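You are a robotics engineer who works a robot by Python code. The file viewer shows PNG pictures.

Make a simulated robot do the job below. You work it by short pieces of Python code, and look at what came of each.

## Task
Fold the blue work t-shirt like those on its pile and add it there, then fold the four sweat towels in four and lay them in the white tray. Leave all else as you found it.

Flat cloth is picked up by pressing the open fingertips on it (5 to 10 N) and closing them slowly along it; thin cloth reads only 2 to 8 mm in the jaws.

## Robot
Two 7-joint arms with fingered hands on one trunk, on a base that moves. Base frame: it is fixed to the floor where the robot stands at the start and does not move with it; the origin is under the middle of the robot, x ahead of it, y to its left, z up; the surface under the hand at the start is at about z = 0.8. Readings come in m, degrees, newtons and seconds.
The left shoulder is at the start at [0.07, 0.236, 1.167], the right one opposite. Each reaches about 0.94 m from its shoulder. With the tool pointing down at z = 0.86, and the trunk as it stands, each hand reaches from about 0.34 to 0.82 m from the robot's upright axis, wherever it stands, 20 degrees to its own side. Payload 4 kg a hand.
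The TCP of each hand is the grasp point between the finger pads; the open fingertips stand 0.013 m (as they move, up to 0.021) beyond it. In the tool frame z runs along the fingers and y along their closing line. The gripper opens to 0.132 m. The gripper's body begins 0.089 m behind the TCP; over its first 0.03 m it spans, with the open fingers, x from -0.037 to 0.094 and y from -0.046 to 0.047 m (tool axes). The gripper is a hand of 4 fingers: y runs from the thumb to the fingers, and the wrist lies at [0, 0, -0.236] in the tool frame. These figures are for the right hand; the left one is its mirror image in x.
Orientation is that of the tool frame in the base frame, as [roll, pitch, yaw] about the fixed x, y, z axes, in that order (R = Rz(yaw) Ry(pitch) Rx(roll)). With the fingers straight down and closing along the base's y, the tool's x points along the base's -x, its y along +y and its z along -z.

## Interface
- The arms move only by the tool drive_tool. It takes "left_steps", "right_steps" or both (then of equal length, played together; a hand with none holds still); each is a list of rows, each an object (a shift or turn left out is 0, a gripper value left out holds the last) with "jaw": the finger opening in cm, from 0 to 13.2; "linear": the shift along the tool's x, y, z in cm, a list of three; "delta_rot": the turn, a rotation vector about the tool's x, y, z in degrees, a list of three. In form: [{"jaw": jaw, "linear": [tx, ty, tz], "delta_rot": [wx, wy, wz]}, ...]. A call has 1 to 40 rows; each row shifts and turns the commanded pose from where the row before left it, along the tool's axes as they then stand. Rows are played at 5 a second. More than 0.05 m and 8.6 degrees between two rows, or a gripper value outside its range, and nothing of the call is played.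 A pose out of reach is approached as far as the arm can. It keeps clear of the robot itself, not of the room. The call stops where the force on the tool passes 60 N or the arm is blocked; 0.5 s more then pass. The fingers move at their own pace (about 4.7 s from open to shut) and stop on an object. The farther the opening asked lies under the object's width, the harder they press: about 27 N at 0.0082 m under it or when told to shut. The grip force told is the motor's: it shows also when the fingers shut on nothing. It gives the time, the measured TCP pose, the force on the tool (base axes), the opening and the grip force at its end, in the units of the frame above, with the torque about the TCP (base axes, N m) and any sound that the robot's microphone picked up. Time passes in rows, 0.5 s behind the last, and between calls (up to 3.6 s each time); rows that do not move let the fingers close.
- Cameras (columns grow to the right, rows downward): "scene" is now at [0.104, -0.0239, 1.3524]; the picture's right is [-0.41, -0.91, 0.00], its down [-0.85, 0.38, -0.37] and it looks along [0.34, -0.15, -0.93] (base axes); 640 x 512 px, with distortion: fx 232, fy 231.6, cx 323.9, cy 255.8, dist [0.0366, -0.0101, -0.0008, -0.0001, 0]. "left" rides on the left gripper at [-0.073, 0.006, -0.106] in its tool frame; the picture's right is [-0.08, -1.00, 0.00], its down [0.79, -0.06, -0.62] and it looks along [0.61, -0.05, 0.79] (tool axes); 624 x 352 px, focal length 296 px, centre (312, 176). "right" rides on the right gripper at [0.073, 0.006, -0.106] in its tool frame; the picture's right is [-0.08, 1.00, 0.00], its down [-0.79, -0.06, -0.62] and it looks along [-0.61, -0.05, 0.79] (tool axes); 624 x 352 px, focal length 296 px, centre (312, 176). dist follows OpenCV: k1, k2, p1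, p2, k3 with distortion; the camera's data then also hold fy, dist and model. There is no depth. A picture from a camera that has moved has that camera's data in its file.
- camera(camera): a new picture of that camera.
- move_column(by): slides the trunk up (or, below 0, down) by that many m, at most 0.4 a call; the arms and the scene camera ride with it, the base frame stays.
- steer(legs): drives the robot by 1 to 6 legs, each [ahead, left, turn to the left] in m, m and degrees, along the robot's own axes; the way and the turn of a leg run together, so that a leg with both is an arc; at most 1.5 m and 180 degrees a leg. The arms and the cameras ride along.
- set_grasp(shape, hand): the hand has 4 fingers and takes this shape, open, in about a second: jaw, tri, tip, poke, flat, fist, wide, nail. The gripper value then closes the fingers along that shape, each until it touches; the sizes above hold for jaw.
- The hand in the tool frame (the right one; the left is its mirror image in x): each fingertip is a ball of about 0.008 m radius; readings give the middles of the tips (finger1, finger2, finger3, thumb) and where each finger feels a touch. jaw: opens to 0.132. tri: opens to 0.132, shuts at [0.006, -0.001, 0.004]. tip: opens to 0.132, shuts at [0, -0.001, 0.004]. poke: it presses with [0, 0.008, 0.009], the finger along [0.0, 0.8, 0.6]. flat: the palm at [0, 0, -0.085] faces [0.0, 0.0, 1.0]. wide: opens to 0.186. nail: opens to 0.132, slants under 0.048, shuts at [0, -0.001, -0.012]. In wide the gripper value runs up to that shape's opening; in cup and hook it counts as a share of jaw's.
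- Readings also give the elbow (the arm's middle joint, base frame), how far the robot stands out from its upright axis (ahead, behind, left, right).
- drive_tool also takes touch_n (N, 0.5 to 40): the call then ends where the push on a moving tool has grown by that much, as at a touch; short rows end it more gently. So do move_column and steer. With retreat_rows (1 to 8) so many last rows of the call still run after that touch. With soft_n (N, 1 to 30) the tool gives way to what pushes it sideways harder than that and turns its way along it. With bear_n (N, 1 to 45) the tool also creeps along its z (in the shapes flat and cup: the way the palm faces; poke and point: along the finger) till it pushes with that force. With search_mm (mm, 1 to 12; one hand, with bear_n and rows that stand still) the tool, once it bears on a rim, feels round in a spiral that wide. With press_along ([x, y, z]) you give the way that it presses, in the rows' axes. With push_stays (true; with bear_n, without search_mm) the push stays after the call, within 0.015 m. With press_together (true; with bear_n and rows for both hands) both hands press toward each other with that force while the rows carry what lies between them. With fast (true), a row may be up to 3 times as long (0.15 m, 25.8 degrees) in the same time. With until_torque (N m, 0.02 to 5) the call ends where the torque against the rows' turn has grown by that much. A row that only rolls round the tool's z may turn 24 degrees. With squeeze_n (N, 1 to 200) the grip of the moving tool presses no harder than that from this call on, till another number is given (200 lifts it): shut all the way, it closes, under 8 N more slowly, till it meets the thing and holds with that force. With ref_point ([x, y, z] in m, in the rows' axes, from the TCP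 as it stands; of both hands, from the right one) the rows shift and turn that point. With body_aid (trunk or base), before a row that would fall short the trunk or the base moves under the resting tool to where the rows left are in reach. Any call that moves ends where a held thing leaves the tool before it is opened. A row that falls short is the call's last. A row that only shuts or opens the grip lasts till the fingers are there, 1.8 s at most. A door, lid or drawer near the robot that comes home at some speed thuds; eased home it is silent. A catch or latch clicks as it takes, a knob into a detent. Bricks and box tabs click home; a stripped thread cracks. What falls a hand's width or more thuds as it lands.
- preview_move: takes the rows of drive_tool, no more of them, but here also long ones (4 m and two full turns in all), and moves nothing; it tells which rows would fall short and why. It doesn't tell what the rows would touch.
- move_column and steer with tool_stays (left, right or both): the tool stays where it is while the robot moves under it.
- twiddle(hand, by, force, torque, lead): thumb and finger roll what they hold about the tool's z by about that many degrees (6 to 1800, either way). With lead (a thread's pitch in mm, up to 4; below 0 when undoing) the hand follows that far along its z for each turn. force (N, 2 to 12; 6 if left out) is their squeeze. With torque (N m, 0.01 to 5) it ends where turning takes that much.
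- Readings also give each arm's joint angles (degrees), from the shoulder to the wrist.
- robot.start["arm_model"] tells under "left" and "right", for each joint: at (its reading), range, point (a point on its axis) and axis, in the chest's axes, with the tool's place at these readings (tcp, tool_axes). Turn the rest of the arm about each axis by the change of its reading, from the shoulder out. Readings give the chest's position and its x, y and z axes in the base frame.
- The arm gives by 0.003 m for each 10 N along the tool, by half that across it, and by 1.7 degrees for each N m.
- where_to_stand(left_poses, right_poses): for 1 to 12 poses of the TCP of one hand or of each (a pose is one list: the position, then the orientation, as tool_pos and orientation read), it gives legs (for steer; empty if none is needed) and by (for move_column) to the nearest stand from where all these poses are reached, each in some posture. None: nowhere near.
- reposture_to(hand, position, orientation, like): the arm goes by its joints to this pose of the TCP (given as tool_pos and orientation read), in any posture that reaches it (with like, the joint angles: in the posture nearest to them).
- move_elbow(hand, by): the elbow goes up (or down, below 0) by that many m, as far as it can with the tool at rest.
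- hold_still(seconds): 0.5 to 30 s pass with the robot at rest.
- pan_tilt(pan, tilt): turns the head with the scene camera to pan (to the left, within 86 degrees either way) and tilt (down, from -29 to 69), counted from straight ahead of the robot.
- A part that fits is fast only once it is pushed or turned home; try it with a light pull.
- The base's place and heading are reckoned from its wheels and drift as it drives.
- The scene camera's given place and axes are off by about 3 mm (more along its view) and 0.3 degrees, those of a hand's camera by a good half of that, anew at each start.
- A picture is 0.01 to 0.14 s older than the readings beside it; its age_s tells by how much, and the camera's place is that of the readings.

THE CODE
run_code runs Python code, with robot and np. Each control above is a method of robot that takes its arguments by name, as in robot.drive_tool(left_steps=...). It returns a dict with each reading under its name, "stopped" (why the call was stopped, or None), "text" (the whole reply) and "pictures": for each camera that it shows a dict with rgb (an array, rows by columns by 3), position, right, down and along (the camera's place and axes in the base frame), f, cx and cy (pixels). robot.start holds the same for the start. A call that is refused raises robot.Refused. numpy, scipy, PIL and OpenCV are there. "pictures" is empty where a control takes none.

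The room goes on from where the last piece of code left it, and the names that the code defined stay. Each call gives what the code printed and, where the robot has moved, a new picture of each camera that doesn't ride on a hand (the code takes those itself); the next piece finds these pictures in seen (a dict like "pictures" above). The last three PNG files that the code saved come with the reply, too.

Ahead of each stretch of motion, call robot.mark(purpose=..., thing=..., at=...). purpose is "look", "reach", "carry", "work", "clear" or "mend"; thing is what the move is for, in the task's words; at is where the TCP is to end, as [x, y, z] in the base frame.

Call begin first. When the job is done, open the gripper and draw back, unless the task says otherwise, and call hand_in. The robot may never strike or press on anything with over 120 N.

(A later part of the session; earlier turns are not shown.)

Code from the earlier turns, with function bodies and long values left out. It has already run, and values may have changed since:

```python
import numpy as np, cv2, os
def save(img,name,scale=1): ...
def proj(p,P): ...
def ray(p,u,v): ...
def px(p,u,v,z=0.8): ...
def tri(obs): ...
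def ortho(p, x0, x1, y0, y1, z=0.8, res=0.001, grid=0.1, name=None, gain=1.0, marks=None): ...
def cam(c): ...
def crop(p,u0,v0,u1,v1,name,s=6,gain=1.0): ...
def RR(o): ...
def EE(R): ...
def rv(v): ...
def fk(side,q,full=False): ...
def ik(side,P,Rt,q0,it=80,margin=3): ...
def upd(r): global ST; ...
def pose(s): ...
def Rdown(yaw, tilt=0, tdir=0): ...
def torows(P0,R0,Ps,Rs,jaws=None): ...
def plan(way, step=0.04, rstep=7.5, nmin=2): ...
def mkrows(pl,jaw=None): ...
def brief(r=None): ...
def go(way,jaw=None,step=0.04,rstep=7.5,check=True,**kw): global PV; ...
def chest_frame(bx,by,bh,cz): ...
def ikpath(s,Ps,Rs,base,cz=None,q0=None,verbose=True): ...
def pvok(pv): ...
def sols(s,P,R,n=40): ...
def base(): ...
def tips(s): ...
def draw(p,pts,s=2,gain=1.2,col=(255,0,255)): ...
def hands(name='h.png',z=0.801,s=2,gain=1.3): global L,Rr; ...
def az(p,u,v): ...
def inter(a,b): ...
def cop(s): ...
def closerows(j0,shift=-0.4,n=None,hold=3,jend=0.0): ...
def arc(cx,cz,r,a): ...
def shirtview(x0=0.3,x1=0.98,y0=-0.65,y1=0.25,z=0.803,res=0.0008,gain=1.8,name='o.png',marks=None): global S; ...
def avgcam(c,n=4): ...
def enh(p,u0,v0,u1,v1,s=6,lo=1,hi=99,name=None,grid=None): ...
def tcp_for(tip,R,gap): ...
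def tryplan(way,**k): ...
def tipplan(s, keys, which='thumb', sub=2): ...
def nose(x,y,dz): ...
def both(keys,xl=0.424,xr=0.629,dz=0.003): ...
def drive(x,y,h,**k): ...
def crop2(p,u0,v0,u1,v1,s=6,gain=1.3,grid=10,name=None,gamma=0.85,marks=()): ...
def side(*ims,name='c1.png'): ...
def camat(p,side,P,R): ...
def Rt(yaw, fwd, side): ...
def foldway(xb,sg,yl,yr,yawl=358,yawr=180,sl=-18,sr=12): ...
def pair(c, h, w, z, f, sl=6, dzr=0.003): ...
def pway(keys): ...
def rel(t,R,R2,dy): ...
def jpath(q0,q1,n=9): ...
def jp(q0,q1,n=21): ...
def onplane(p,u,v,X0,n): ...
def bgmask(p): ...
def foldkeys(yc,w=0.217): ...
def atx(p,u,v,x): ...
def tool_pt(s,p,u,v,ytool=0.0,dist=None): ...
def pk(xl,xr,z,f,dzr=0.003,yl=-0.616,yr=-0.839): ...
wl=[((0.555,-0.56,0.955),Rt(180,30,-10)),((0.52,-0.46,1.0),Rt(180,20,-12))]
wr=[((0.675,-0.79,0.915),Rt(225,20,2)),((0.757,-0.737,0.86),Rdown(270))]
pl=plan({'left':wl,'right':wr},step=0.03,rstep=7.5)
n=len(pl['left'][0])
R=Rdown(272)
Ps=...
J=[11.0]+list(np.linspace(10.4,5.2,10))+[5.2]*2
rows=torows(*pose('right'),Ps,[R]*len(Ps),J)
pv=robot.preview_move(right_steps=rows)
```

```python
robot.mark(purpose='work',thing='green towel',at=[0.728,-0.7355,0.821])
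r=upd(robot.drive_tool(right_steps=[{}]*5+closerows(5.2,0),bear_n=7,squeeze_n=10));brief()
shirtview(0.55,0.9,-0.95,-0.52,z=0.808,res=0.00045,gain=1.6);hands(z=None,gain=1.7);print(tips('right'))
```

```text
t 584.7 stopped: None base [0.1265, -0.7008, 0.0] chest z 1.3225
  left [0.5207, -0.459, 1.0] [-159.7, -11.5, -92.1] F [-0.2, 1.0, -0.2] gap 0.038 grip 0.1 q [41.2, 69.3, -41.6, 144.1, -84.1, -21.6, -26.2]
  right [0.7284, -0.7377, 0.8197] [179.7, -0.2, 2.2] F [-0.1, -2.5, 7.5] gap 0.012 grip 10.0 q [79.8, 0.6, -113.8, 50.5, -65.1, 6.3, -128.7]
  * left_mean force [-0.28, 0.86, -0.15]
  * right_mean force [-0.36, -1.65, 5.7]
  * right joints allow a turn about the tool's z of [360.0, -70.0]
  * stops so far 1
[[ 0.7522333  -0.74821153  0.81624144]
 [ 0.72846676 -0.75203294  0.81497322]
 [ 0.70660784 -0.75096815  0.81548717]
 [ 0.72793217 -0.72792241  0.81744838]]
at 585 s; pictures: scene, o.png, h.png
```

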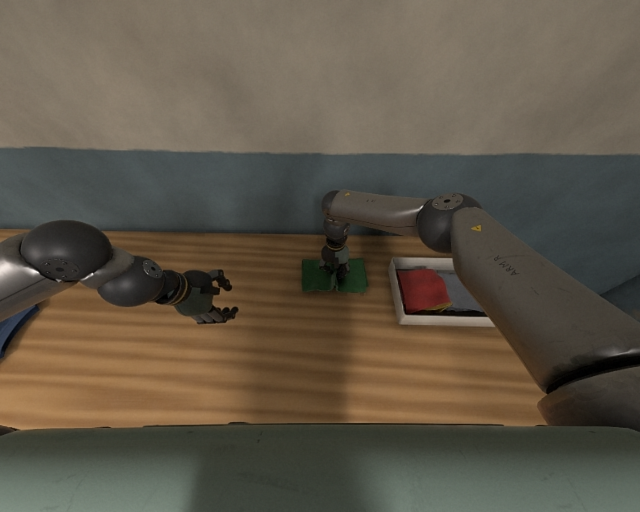

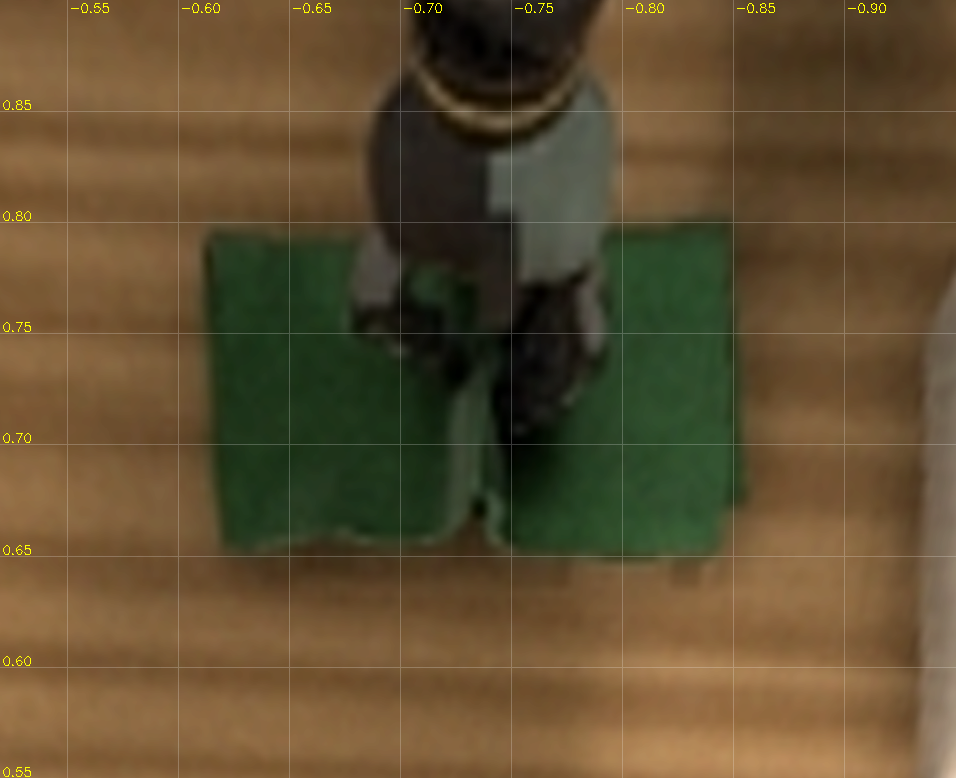

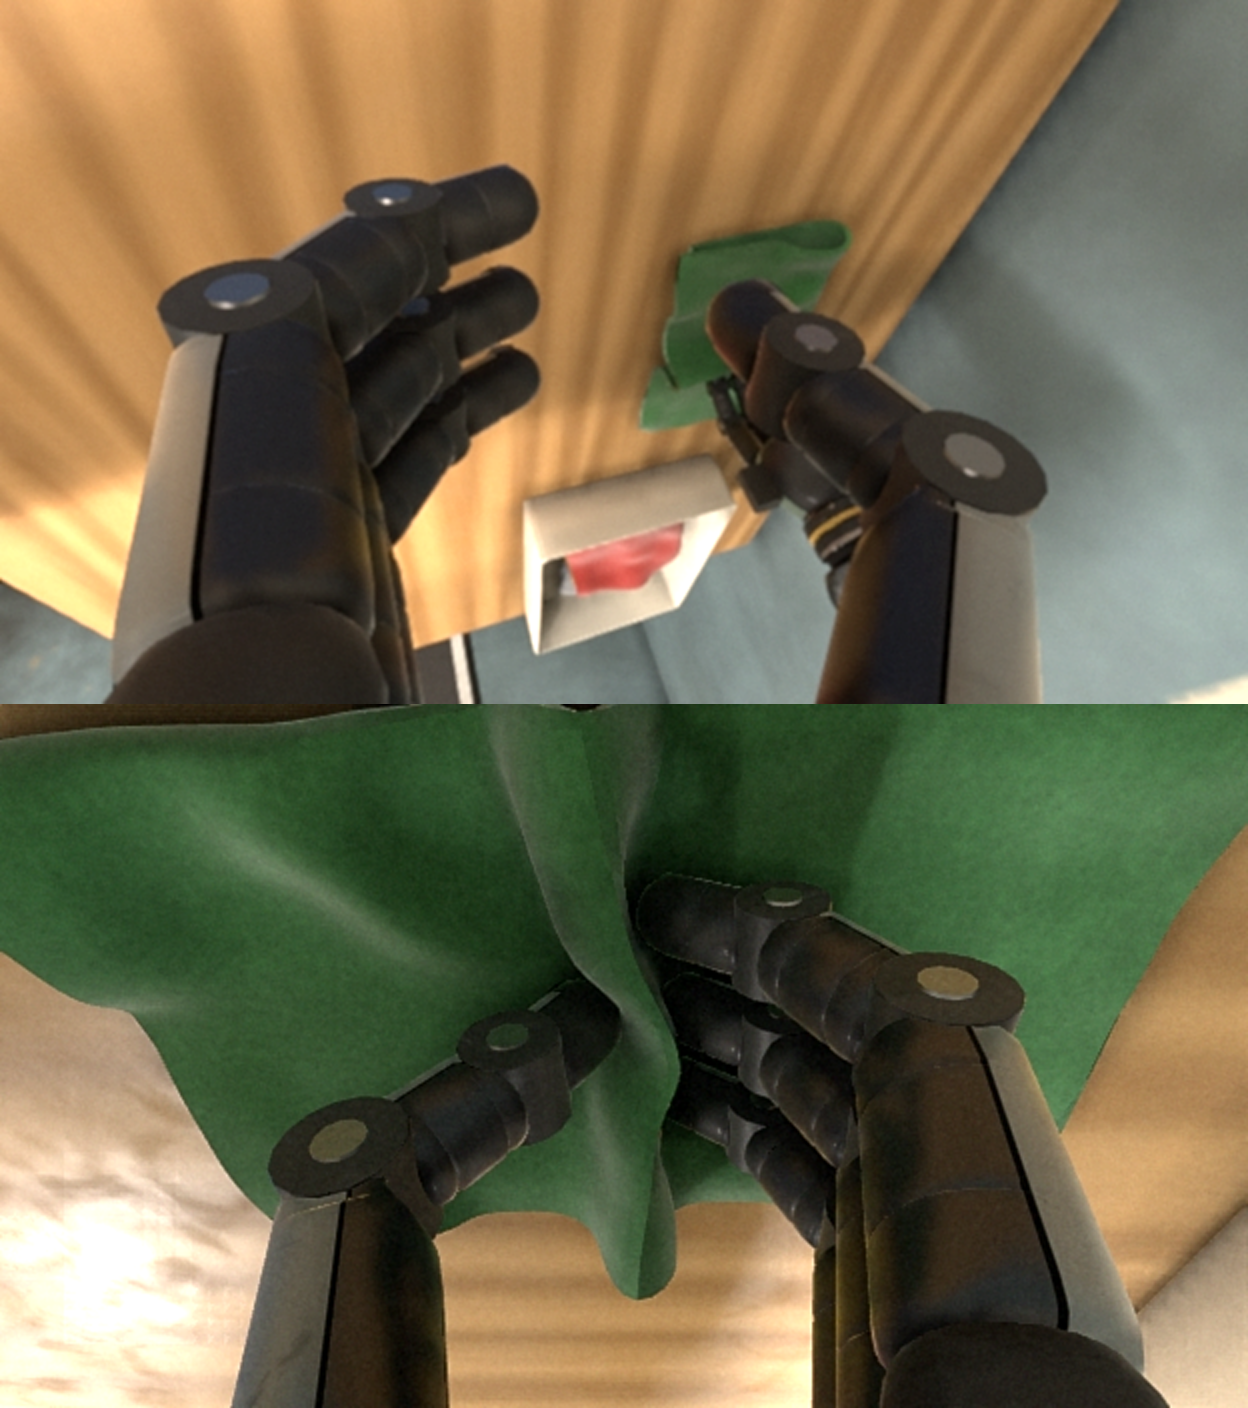

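```python
R=Rdown(271)
Ps=[np.array(p) for p in [(0.728,-0.7375,0.828),(0.728,-0.7375,0.840),(0.727,-0.7375,0.856),(0.725,-0.7375,0.875),(0.722,-0.7375,0.897),(0.718,-0.7375,0.92),(0.713,-0.738,0.944),(0.707,-0.741,0.968),(0.700,-0.748,0.99),(0.694,-0.756,1.005),(0.691,-0.76,1.011)]]
rows=torows(*pose('right'),Ps,[R]*len(Ps),None)
pv=robot.preview_move(right_steps=rows);print(pv['text'][:60])
if pvok(pv):
    robot.mark(purpose='carry',thing='green towel',at=[0.648,-1.145,0.87])
    upd(robot.drive_tool(right_steps=rows));brief()
    S=cam('scene');crop2(S,290,220,540,340,s=5,name='s.png',gain=1.7);hands(z=None,gain=1.7)
```

```text
every row is in reach
right fingertips at the last pose, as 
t 587.4 stopped: None base [0.1264, -0.7008, 0.0] chest z 1.3233
  left [0.521, -0.459, 0.9998] [-159.7, -11.5, -92.1] F [-0.4, 0.9, -0.2] gap 0.038 grip 0.2 q [41.1, 69.3, -41.7, 144.1, -83.9, -21.7, -26.3]
  right [0.6906, -0.7595, 1.0076] [-179.7, 0.2, 0.7] F [0.0, 0.0, -0.1] gap 0.0088 grip 10.3 q [105.6, 13.1, -115.3, 84.7, -69.5, 17.3, -109.3]
  * right joints allow a turn about the tool's z of [280.0, -80.0]
  * stops so far 1
at 588 s; pictures: scene, s.png, h.png
```

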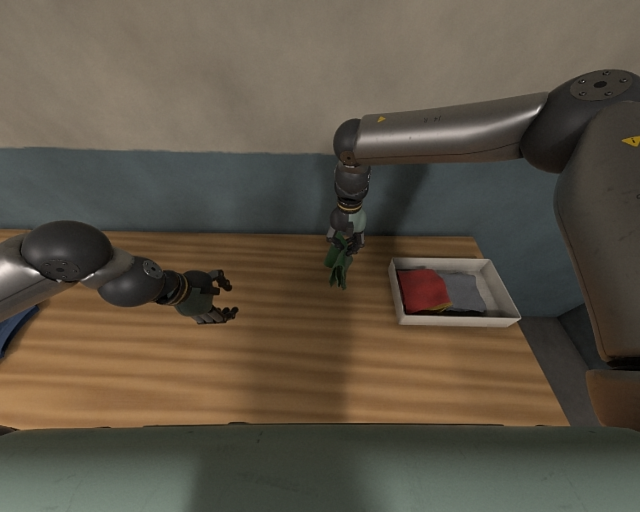

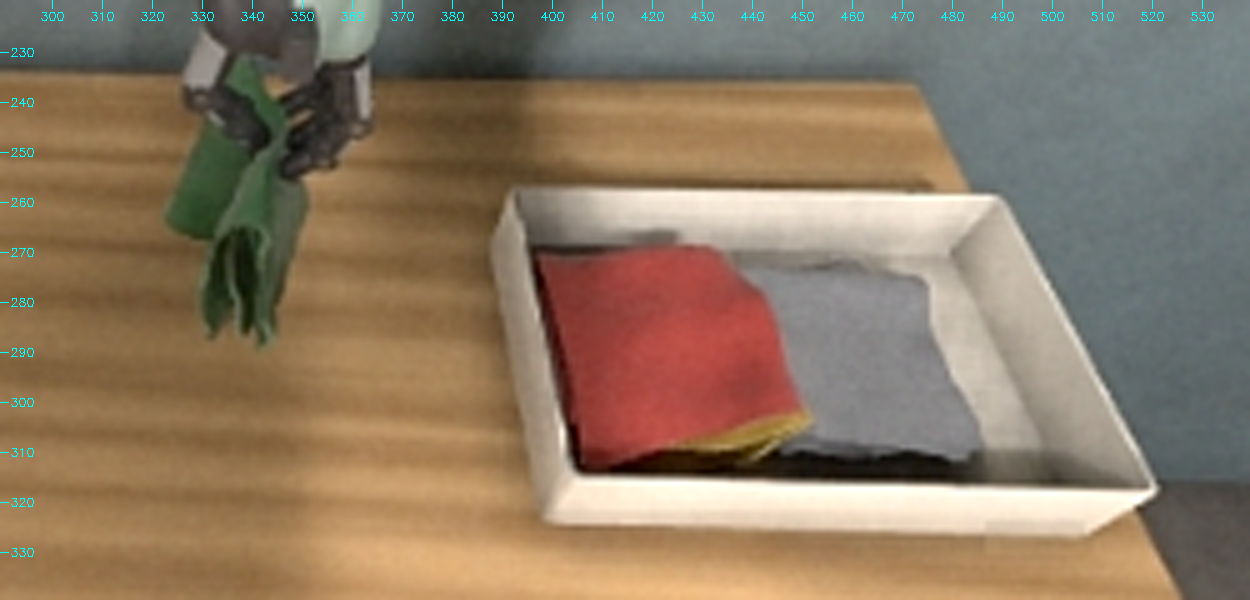

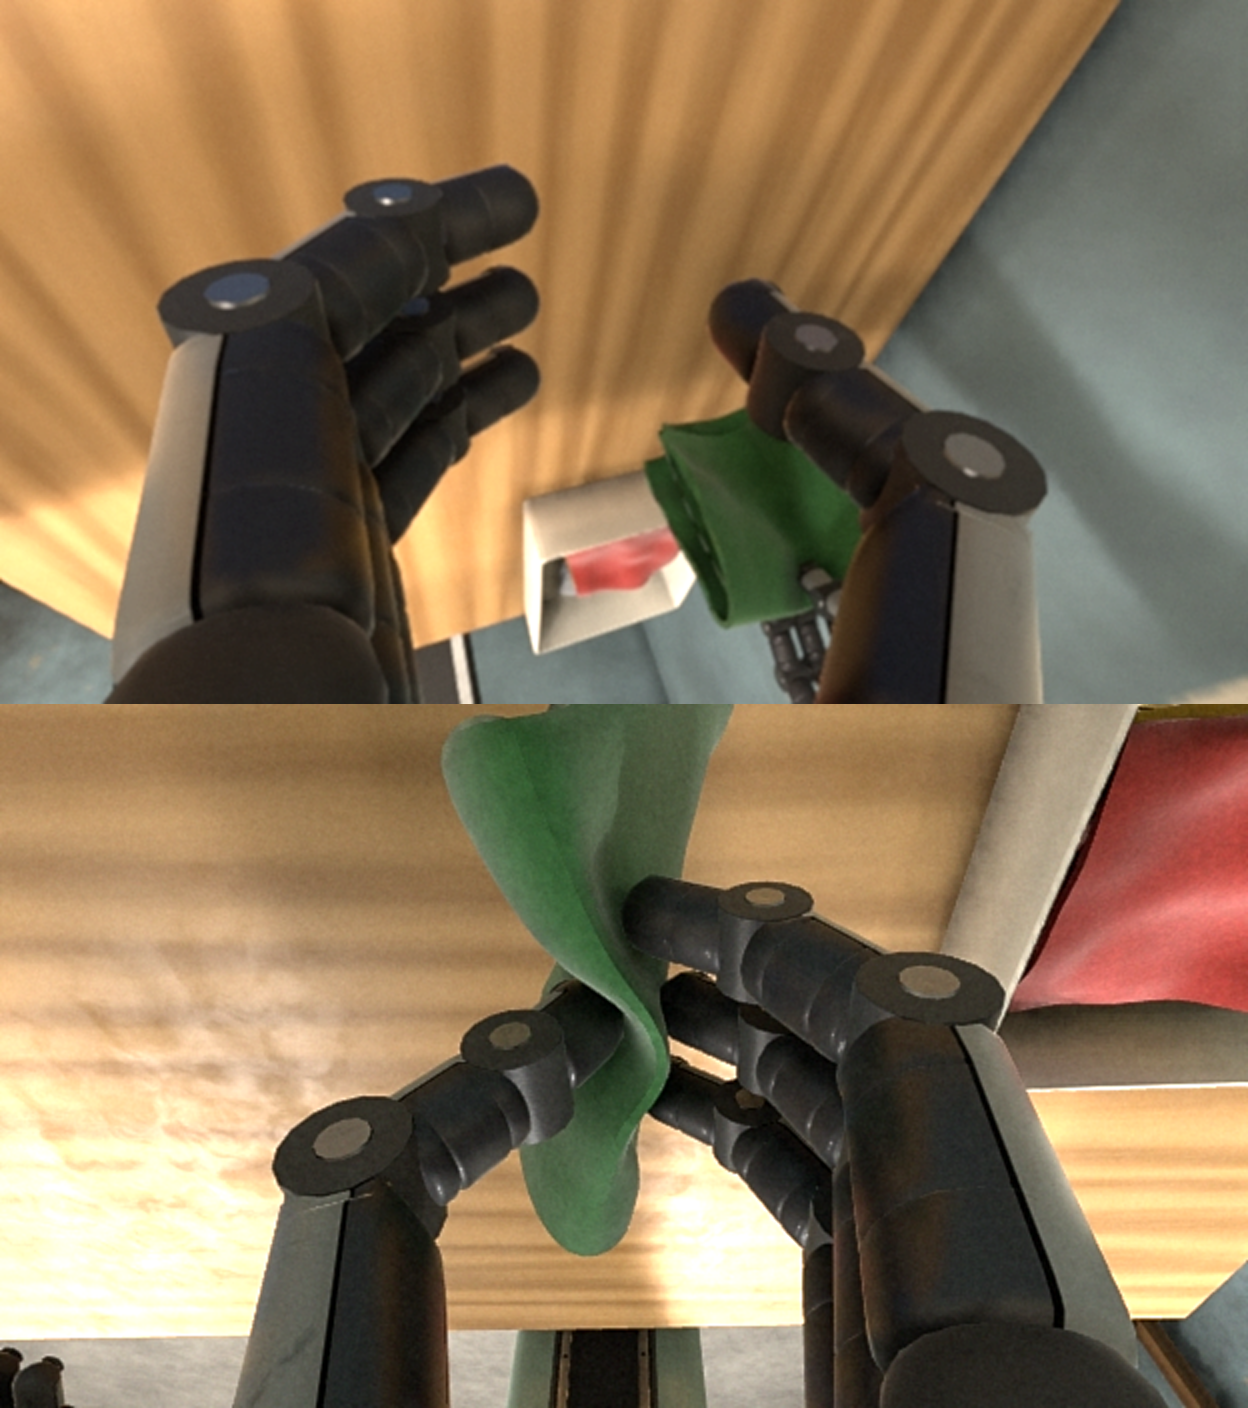

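```python
S=avgcam('scene')
for nm,(u,v) in dict(nl=(402,315),nr=(521,317.5),fr=(490,258.5),fl=(392.5,257)).items(): print(nm,np.round(px(S,u,v,0.865),3))
for nm,(u,v,z) in dict(redfar=(432,269,0.85),redmid=(442,278,0.87),rednear=(451,302,0.87),greyfr=(474,275,0.82),greynr=(485,309,0.82),floor_fr=(479.5,270,0.805)).items(): print(nm,np.round(px(S,u,v,z),3))
ortho(S,0.5,0.8,-1.33,-0.9,z=0.865,res=0.0004,gain=1.3,grid=0.02,name='o.png')
X=0.651
def traykeys(tk): return [((X,y,z),Rdown(270,t,270)) for y,z,t in tk]
w1=[((0.668,-0.87,1.03),Rdown(270)),((0.654,-1.05,1.03),Rdown(270,4,270))]+traykeys([(-1.22,1.025,10),(-1.315,1.0,15),(-1.325,0.95,18)])
w2=traykeys([(-1.265,0.925,22),(-1.205,0.90,29),(-1.165,0.882,35),(-1.147,0.872,38)])
tryplan({'right':w1+w2},step=0.04)
pl=plan({'right':w1+w2},step=0.04);_=ikpath('right',*pl['right'],base())
```

```text
nl [ 0.54  -0.932  0.865]
nr [ 0.535 -1.278  0.865]
fr [ 0.754 -1.285  0.865]
fl [ 0.761 -0.944  0.865]
redfar [ 0.719 -1.078  0.85 ]
redmid [ 0.669 -1.09   0.87 ]
rednear [ 0.581 -1.089  0.87 ]
greyfr [ 0.714 -1.236  0.82 ]
greynr [ 0.582 -1.219  0.82 ]
floor_fr [ 0.746 -1.277  0.805]
22 every row is in reach
right [ 0.686 -0.778  1.013] [ 106.   16. -115.   88.  -70.   17. -108.] 0.0
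right [ 0.678 -0.814  1.023] [ 108.   22. -115.   94.  -70.   16. -109.] 0.0
right [ 0.671 -0.852  1.029] [ 110.   27. -116.   98.  -71.   15. -111.] 0.0
right [ 0.666 -0.89   1.03 ] [ 111.   32. -118.  100.  -71.   15. -114.] 0.0
right [ 0.662 -0.929  1.03 ] [ 113.   37. -120.  102.  -72.   14. -118.] 0.0
right [ 0.658 -0.967  1.03 ] [ 114.   41. -122.  102.  -73.   13. -122.] 0.0
right [ 0.656 -1.006  1.03 ] [ 115.   45. -124.  102.  -74.   12. -126.] 0.0
right [ 0.654 -1.045  1.03 ] [ 117.   48. -126.  101.  -75.   12. -131.] 0.0
right [ 0.653 -1.083  1.03 ] [ 118.   51. -128.   99.  -75.   11. -136.] 0.0
right [ 0.652 -1.122  1.029] [ 119.   54. -131.   97.  -76.   10. -142.] 0.0
right [ 0.651 -1.161  1.028] [ 120.   56. -133.   94.  -76.    9. -147.] 0.0
right [ 0.651 -1.199  1.026] [ 121.   58. -135.   90.  -76.    8. -153.] 0.0
right [ 0.651 -1.238  1.023] [ 121.   59. -137.   85.  -76.    7. -158.] 0.0
right [ 0.651 -1.276  1.017] [ 120.   59. -138.   81.  -74.    6. -163.] 0.0
right [ 0.651 -1.312  1.003] [ 118.   59. -140.   76.  -72.    5. -167.] 0.0
right [ 0.651 -1.323  0.967] [ 113.   58. -141.   74.  -67.    3. -166.] 0.0
right [ 0.651 -1.308  0.938] [ 109.   57. -141.   77.  -65.   -1. -160.] 0.0
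right [ 0.651 -1.271  0.927] [ 107.   54. -140.   82.  -66.   -5. -153.] 0.0
right [ 0.651 -1.235  0.913] [ 104.   49. -139.   86.  -67.   -9. -144.] 0.0001
right [ 0.651 -1.199  0.897] [ 100.   43. -138.   87.  -70.  -12. -135.] 0.0001
right [ 0.651 -1.164  0.881] [  96.   35. -138.   86.  -74.  -14. -126.] 0.0001
right [ 0.651 -1.147  0.872] [  93.   30. -137.   84.  -76.  -14. -122.] 0.0
at 589 s; pictures: scene, o.png
```

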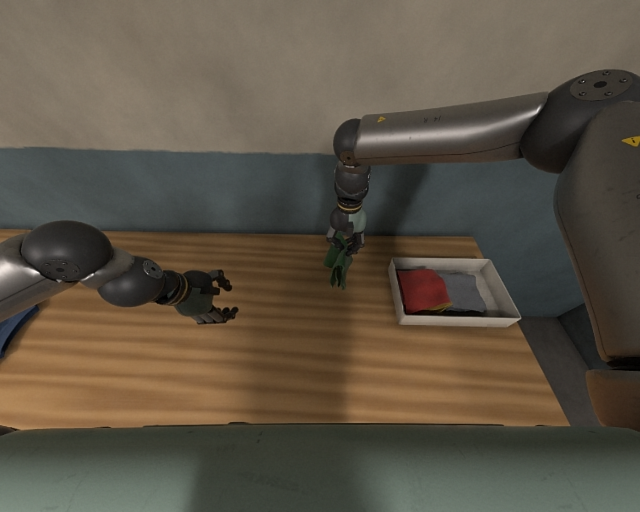

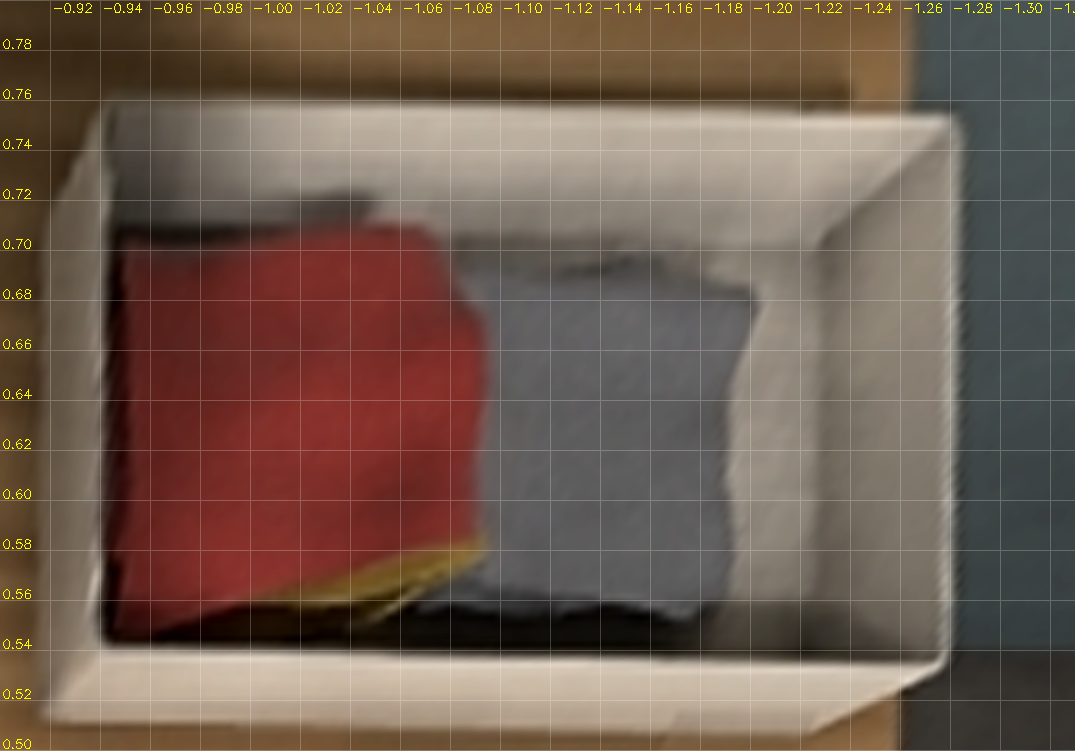

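```python
X=0.650
w1=[((0.668,-0.87,1.03),Rdown(270)),((0.654,-1.05,1.03),Rdown(270,4,270))]+traykeys([(-1.22,1.025,10),(-1.312,1.0,15),(-1.322,0.955,18)])
go({'right':w1},step=0.03);brief()
S=cam('scene');crop2(S,370,220,600,345,s=5,name='s.png',gain=1.5);hands(z=None,gain=1.5)
```

```text
t 594.2 stopped: None base [0.1264, -0.7008, 0.0] chest z 1.3225
  left [0.5207, -0.4599, 1.0001] [-159.7, -11.4, -92.1] F [-0.4, 0.8, 0.0] gap 0.038 grip 0.0 q [41.2, 69.3, -41.6, 144.1, -84.1, -21.6, -26.2]
  right [0.6513, -1.3228, 0.9549] [162.0, -0.2, 0.2] F [-0.3, -0.4, -0.1] gap 0.008 grip 10.2 q [107.2, 59.2, -133.8, 71.9, -68.5, -0.7, -167.6]
  * right joints allow a turn about the tool's z of [350.0, -10.0]
  * stops so far 1
at 595 s; pictures: scene, s.png, h.png
```

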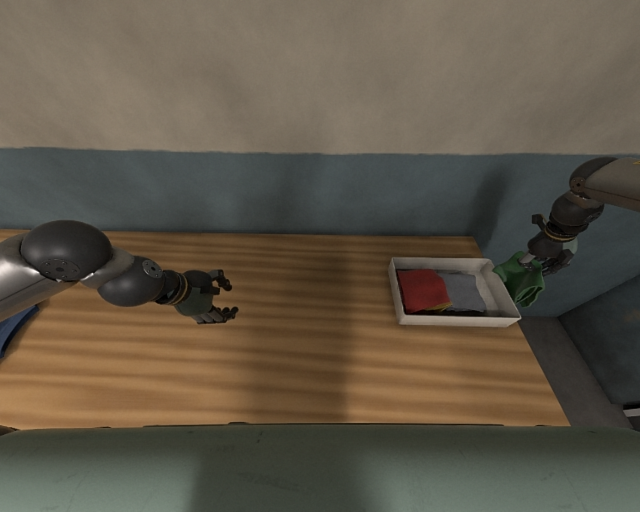

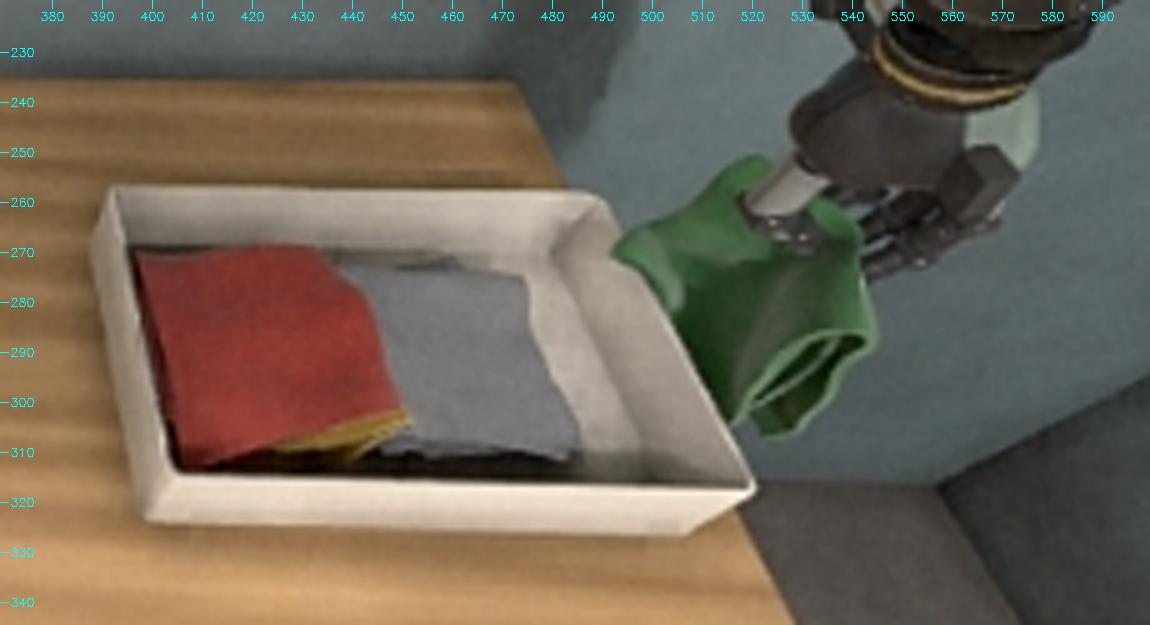

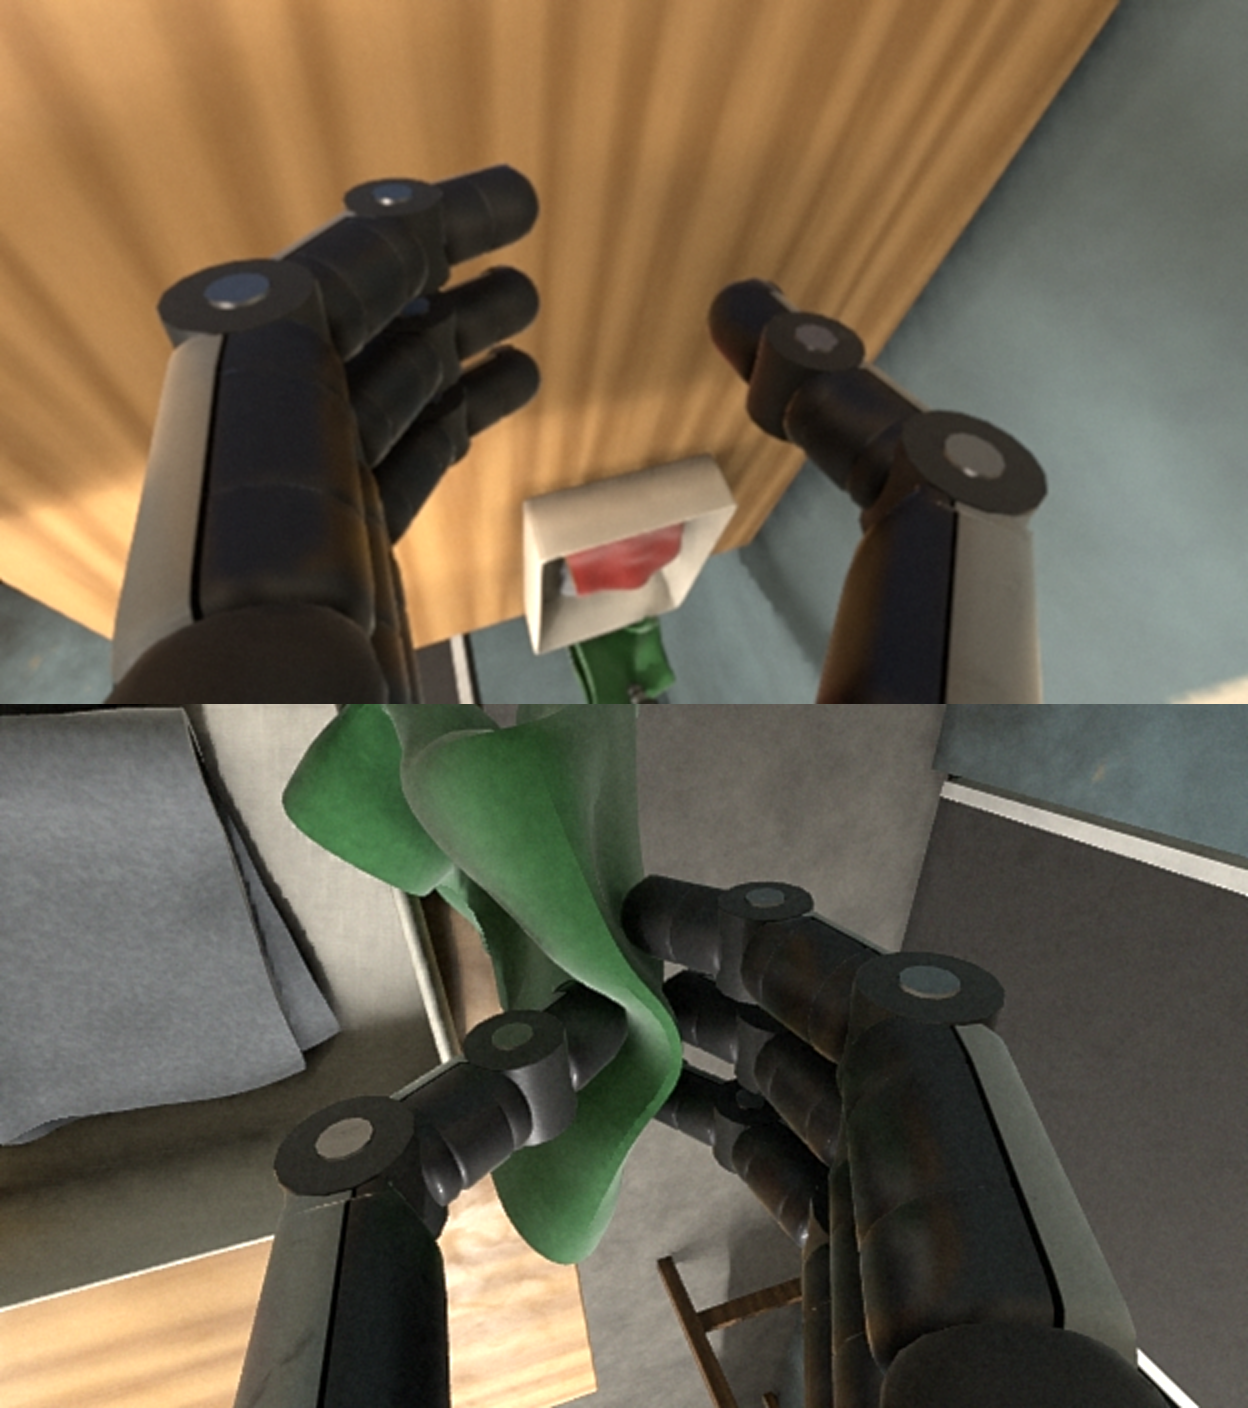

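```python
S=avgcam('scene');Rr=avgcam('right');L=avgcam('left')
crop2(S,470,235,570,325,s=10,name='s.png',gain=1.7)
crop2(Rr,110,0,350,200,s=5,name='r.png',gain=1.7)
crop2(L,260,280,360,352,s=9,name='l.png',gain=1.7)
for tk in ([(-1.345,0.962,22),(-1.355,0.95,25)],):
    tryplan({'right':traykeys(tk)},step=0.02)
    _=ikpath('right',[k[0] for k in traykeys(tk)],[k[1] for k in traykeys(tk)],base())
```

```text
3 every row is in reach
right [ 0.65  -1.345  0.962] [ 108.   60. -135.   73.  -69.   -4. -167.] 0.0
right [ 0.65  -1.355  0.95 ] [ 106.   59. -136.   72.  -68.   -7. -166.] 0.0
at 596 s; pictures: scene, s.png, r.png, l.png
```

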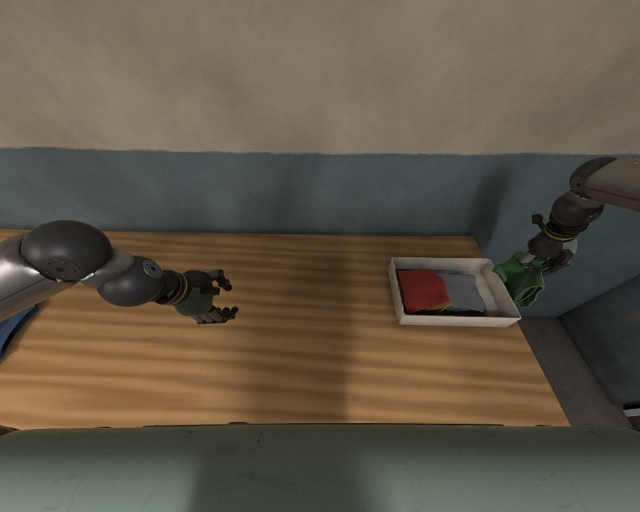

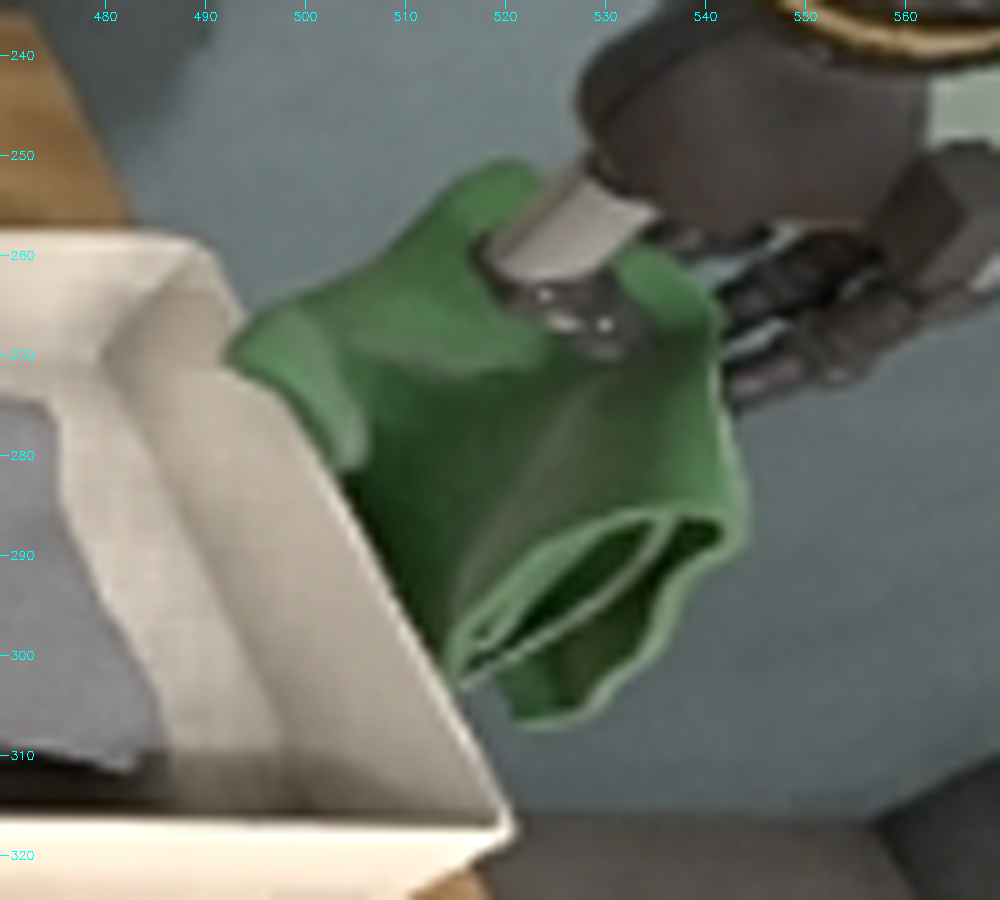

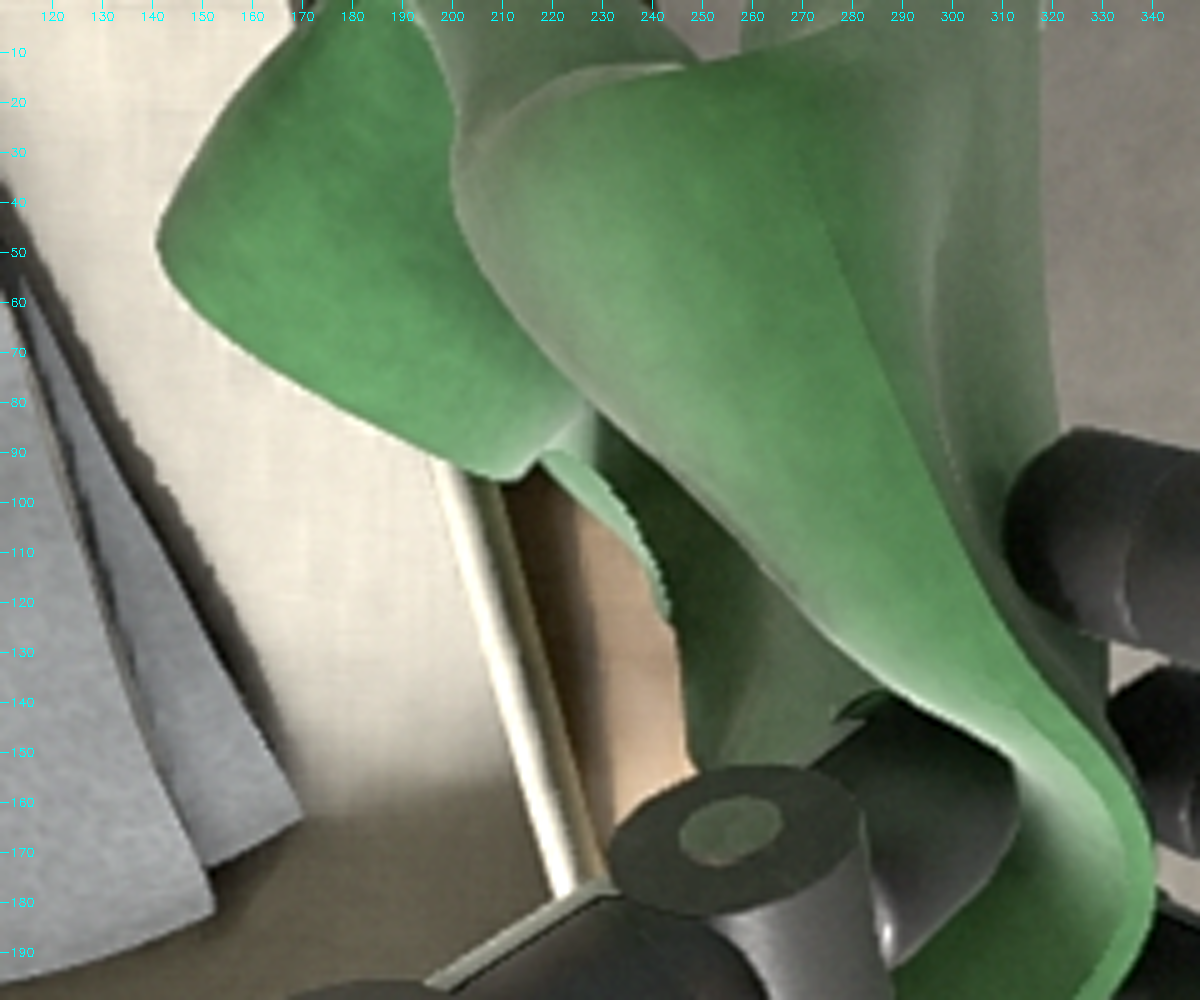

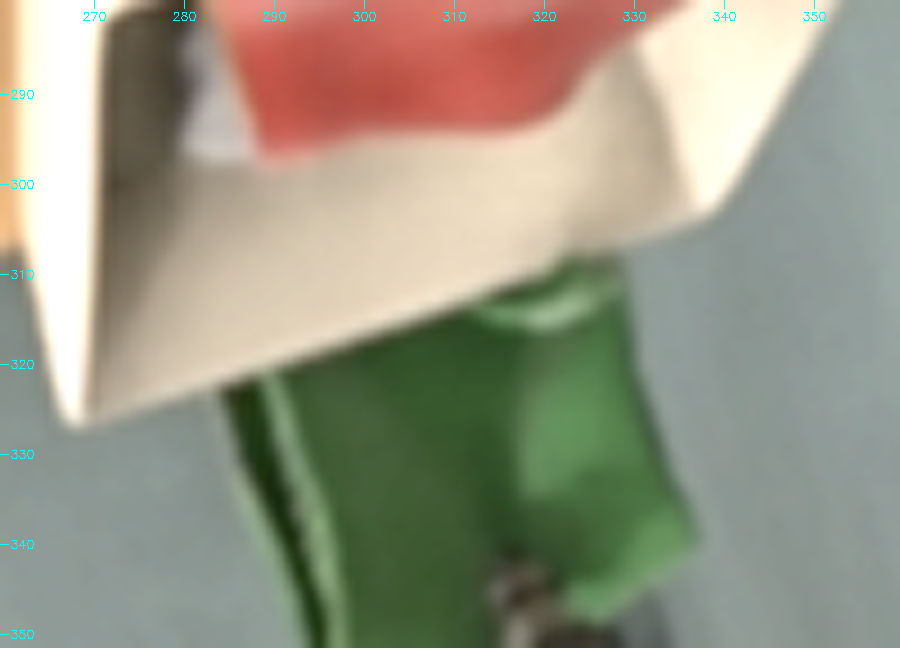

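```python
go({'right':traykeys([(-1.343,0.966,22),(-1.357,0.955,25),(-1.355,0.94,26)])},step=0.012);brief()
S=cam('scene');Rr=cam('right')
crop2(S,470,235,590,335,s=8,name='s.png',gain=1.7)
save(draw(Rr,[],2,1.6),'r.png')
```

```text
t 597.3 stopped: None base [0.1265, -0.7008, 0.0] chest z 1.322
  left [0.5213, -0.4601, 1.0003] [-159.7, -11.4, -92.1] F [-0.3, 0.7, -0.2] gap 0.038 grip 0.1 q [41.4, 69.2, -41.6, 144.1, -84.2, -21.5, -26.1]
  right [0.6506, -1.355, 0.9396] [154.1, 0.1, 0.1] F [-0.1, -0.2, -0.2] gap 0.0068 grip 9.3 q [102.4, 58.0, -132.6, 69.2, -67.5, -8.2, -167.6]
  * right joints allow a turn about the tool's z of [350.0, -10.0]
  * stops so far 1
at 597 s; pictures: scene, s.png, r.png
```

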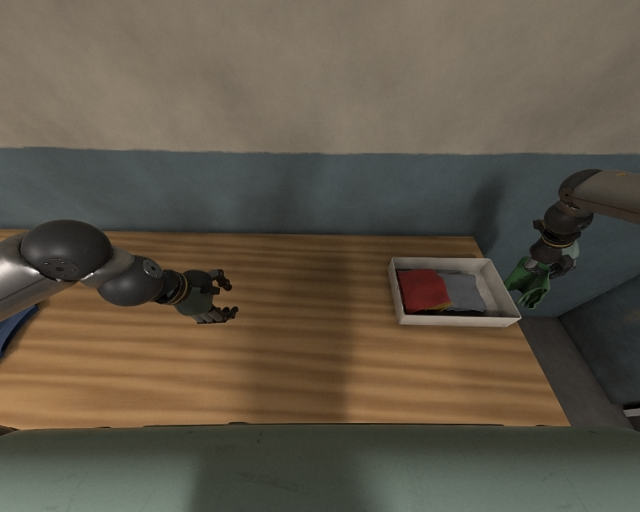

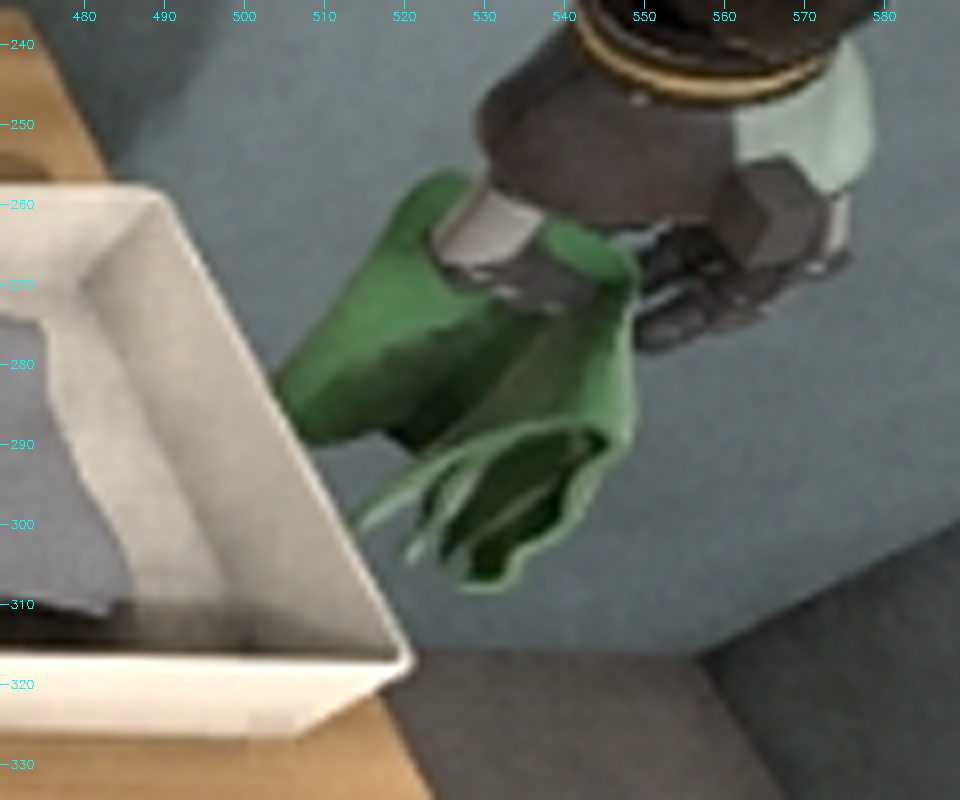

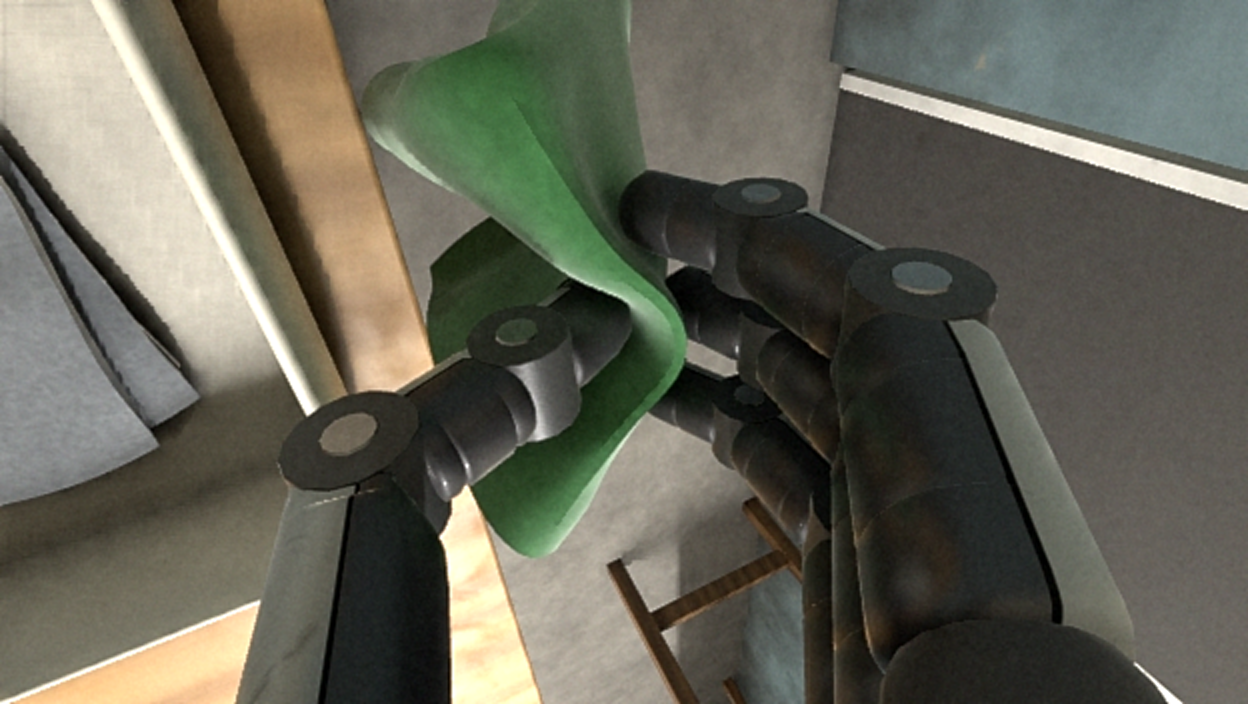

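```python
X=0.649
go({'right':traykeys([(-1.31,0.928,27),(-1.265,0.917,29),(-1.21,0.898,32),(-1.172,0.884,36),(-1.152,0.876,38)])},step=0.016);brief()
S=cam('scene');Rr=cam('right')
crop2(S,380,225,540,335,s=7,name='s.png',gain=1.6)
save(draw(Rr,[],2,1.6),'r.png');print(tips('right'))
```

```text
t 603.2 stopped: None base [0.1265, -0.7008, 0.0] chest z 1.3219
  left [0.5212, -0.4597, 1.0002] [-159.7, -11.5, -92.1] F [-0.4, 1.0, -0.1] gap 0.038 grip 0.1 q [41.4, 69.2, -41.6, 144.1, -84.2, -21.5, -26.1]
  right [0.6492, -1.1514, 0.8763] [141.9, -0.2, 0.1] F [-0.4, -1.0, -0.5] gap 0.0052 grip 9.8 q [89.6, 34.8, -128.0, 82.6, -81.8, -20.2, -126.3]
  * right joints allow a turn about the tool's z of [300.0, -50.0]
  * stops so far 1
[[ 0.67180736 -1.15942219  0.87825237]
 [ 0.64981238 -1.16709031  0.88059992]
 [ 0.62680648 -1.15893915  0.87816325]
 [ 0.64861511 -1.14690119  0.86971983]]
at 603 s; pictures: scene, s.png, r.png
```

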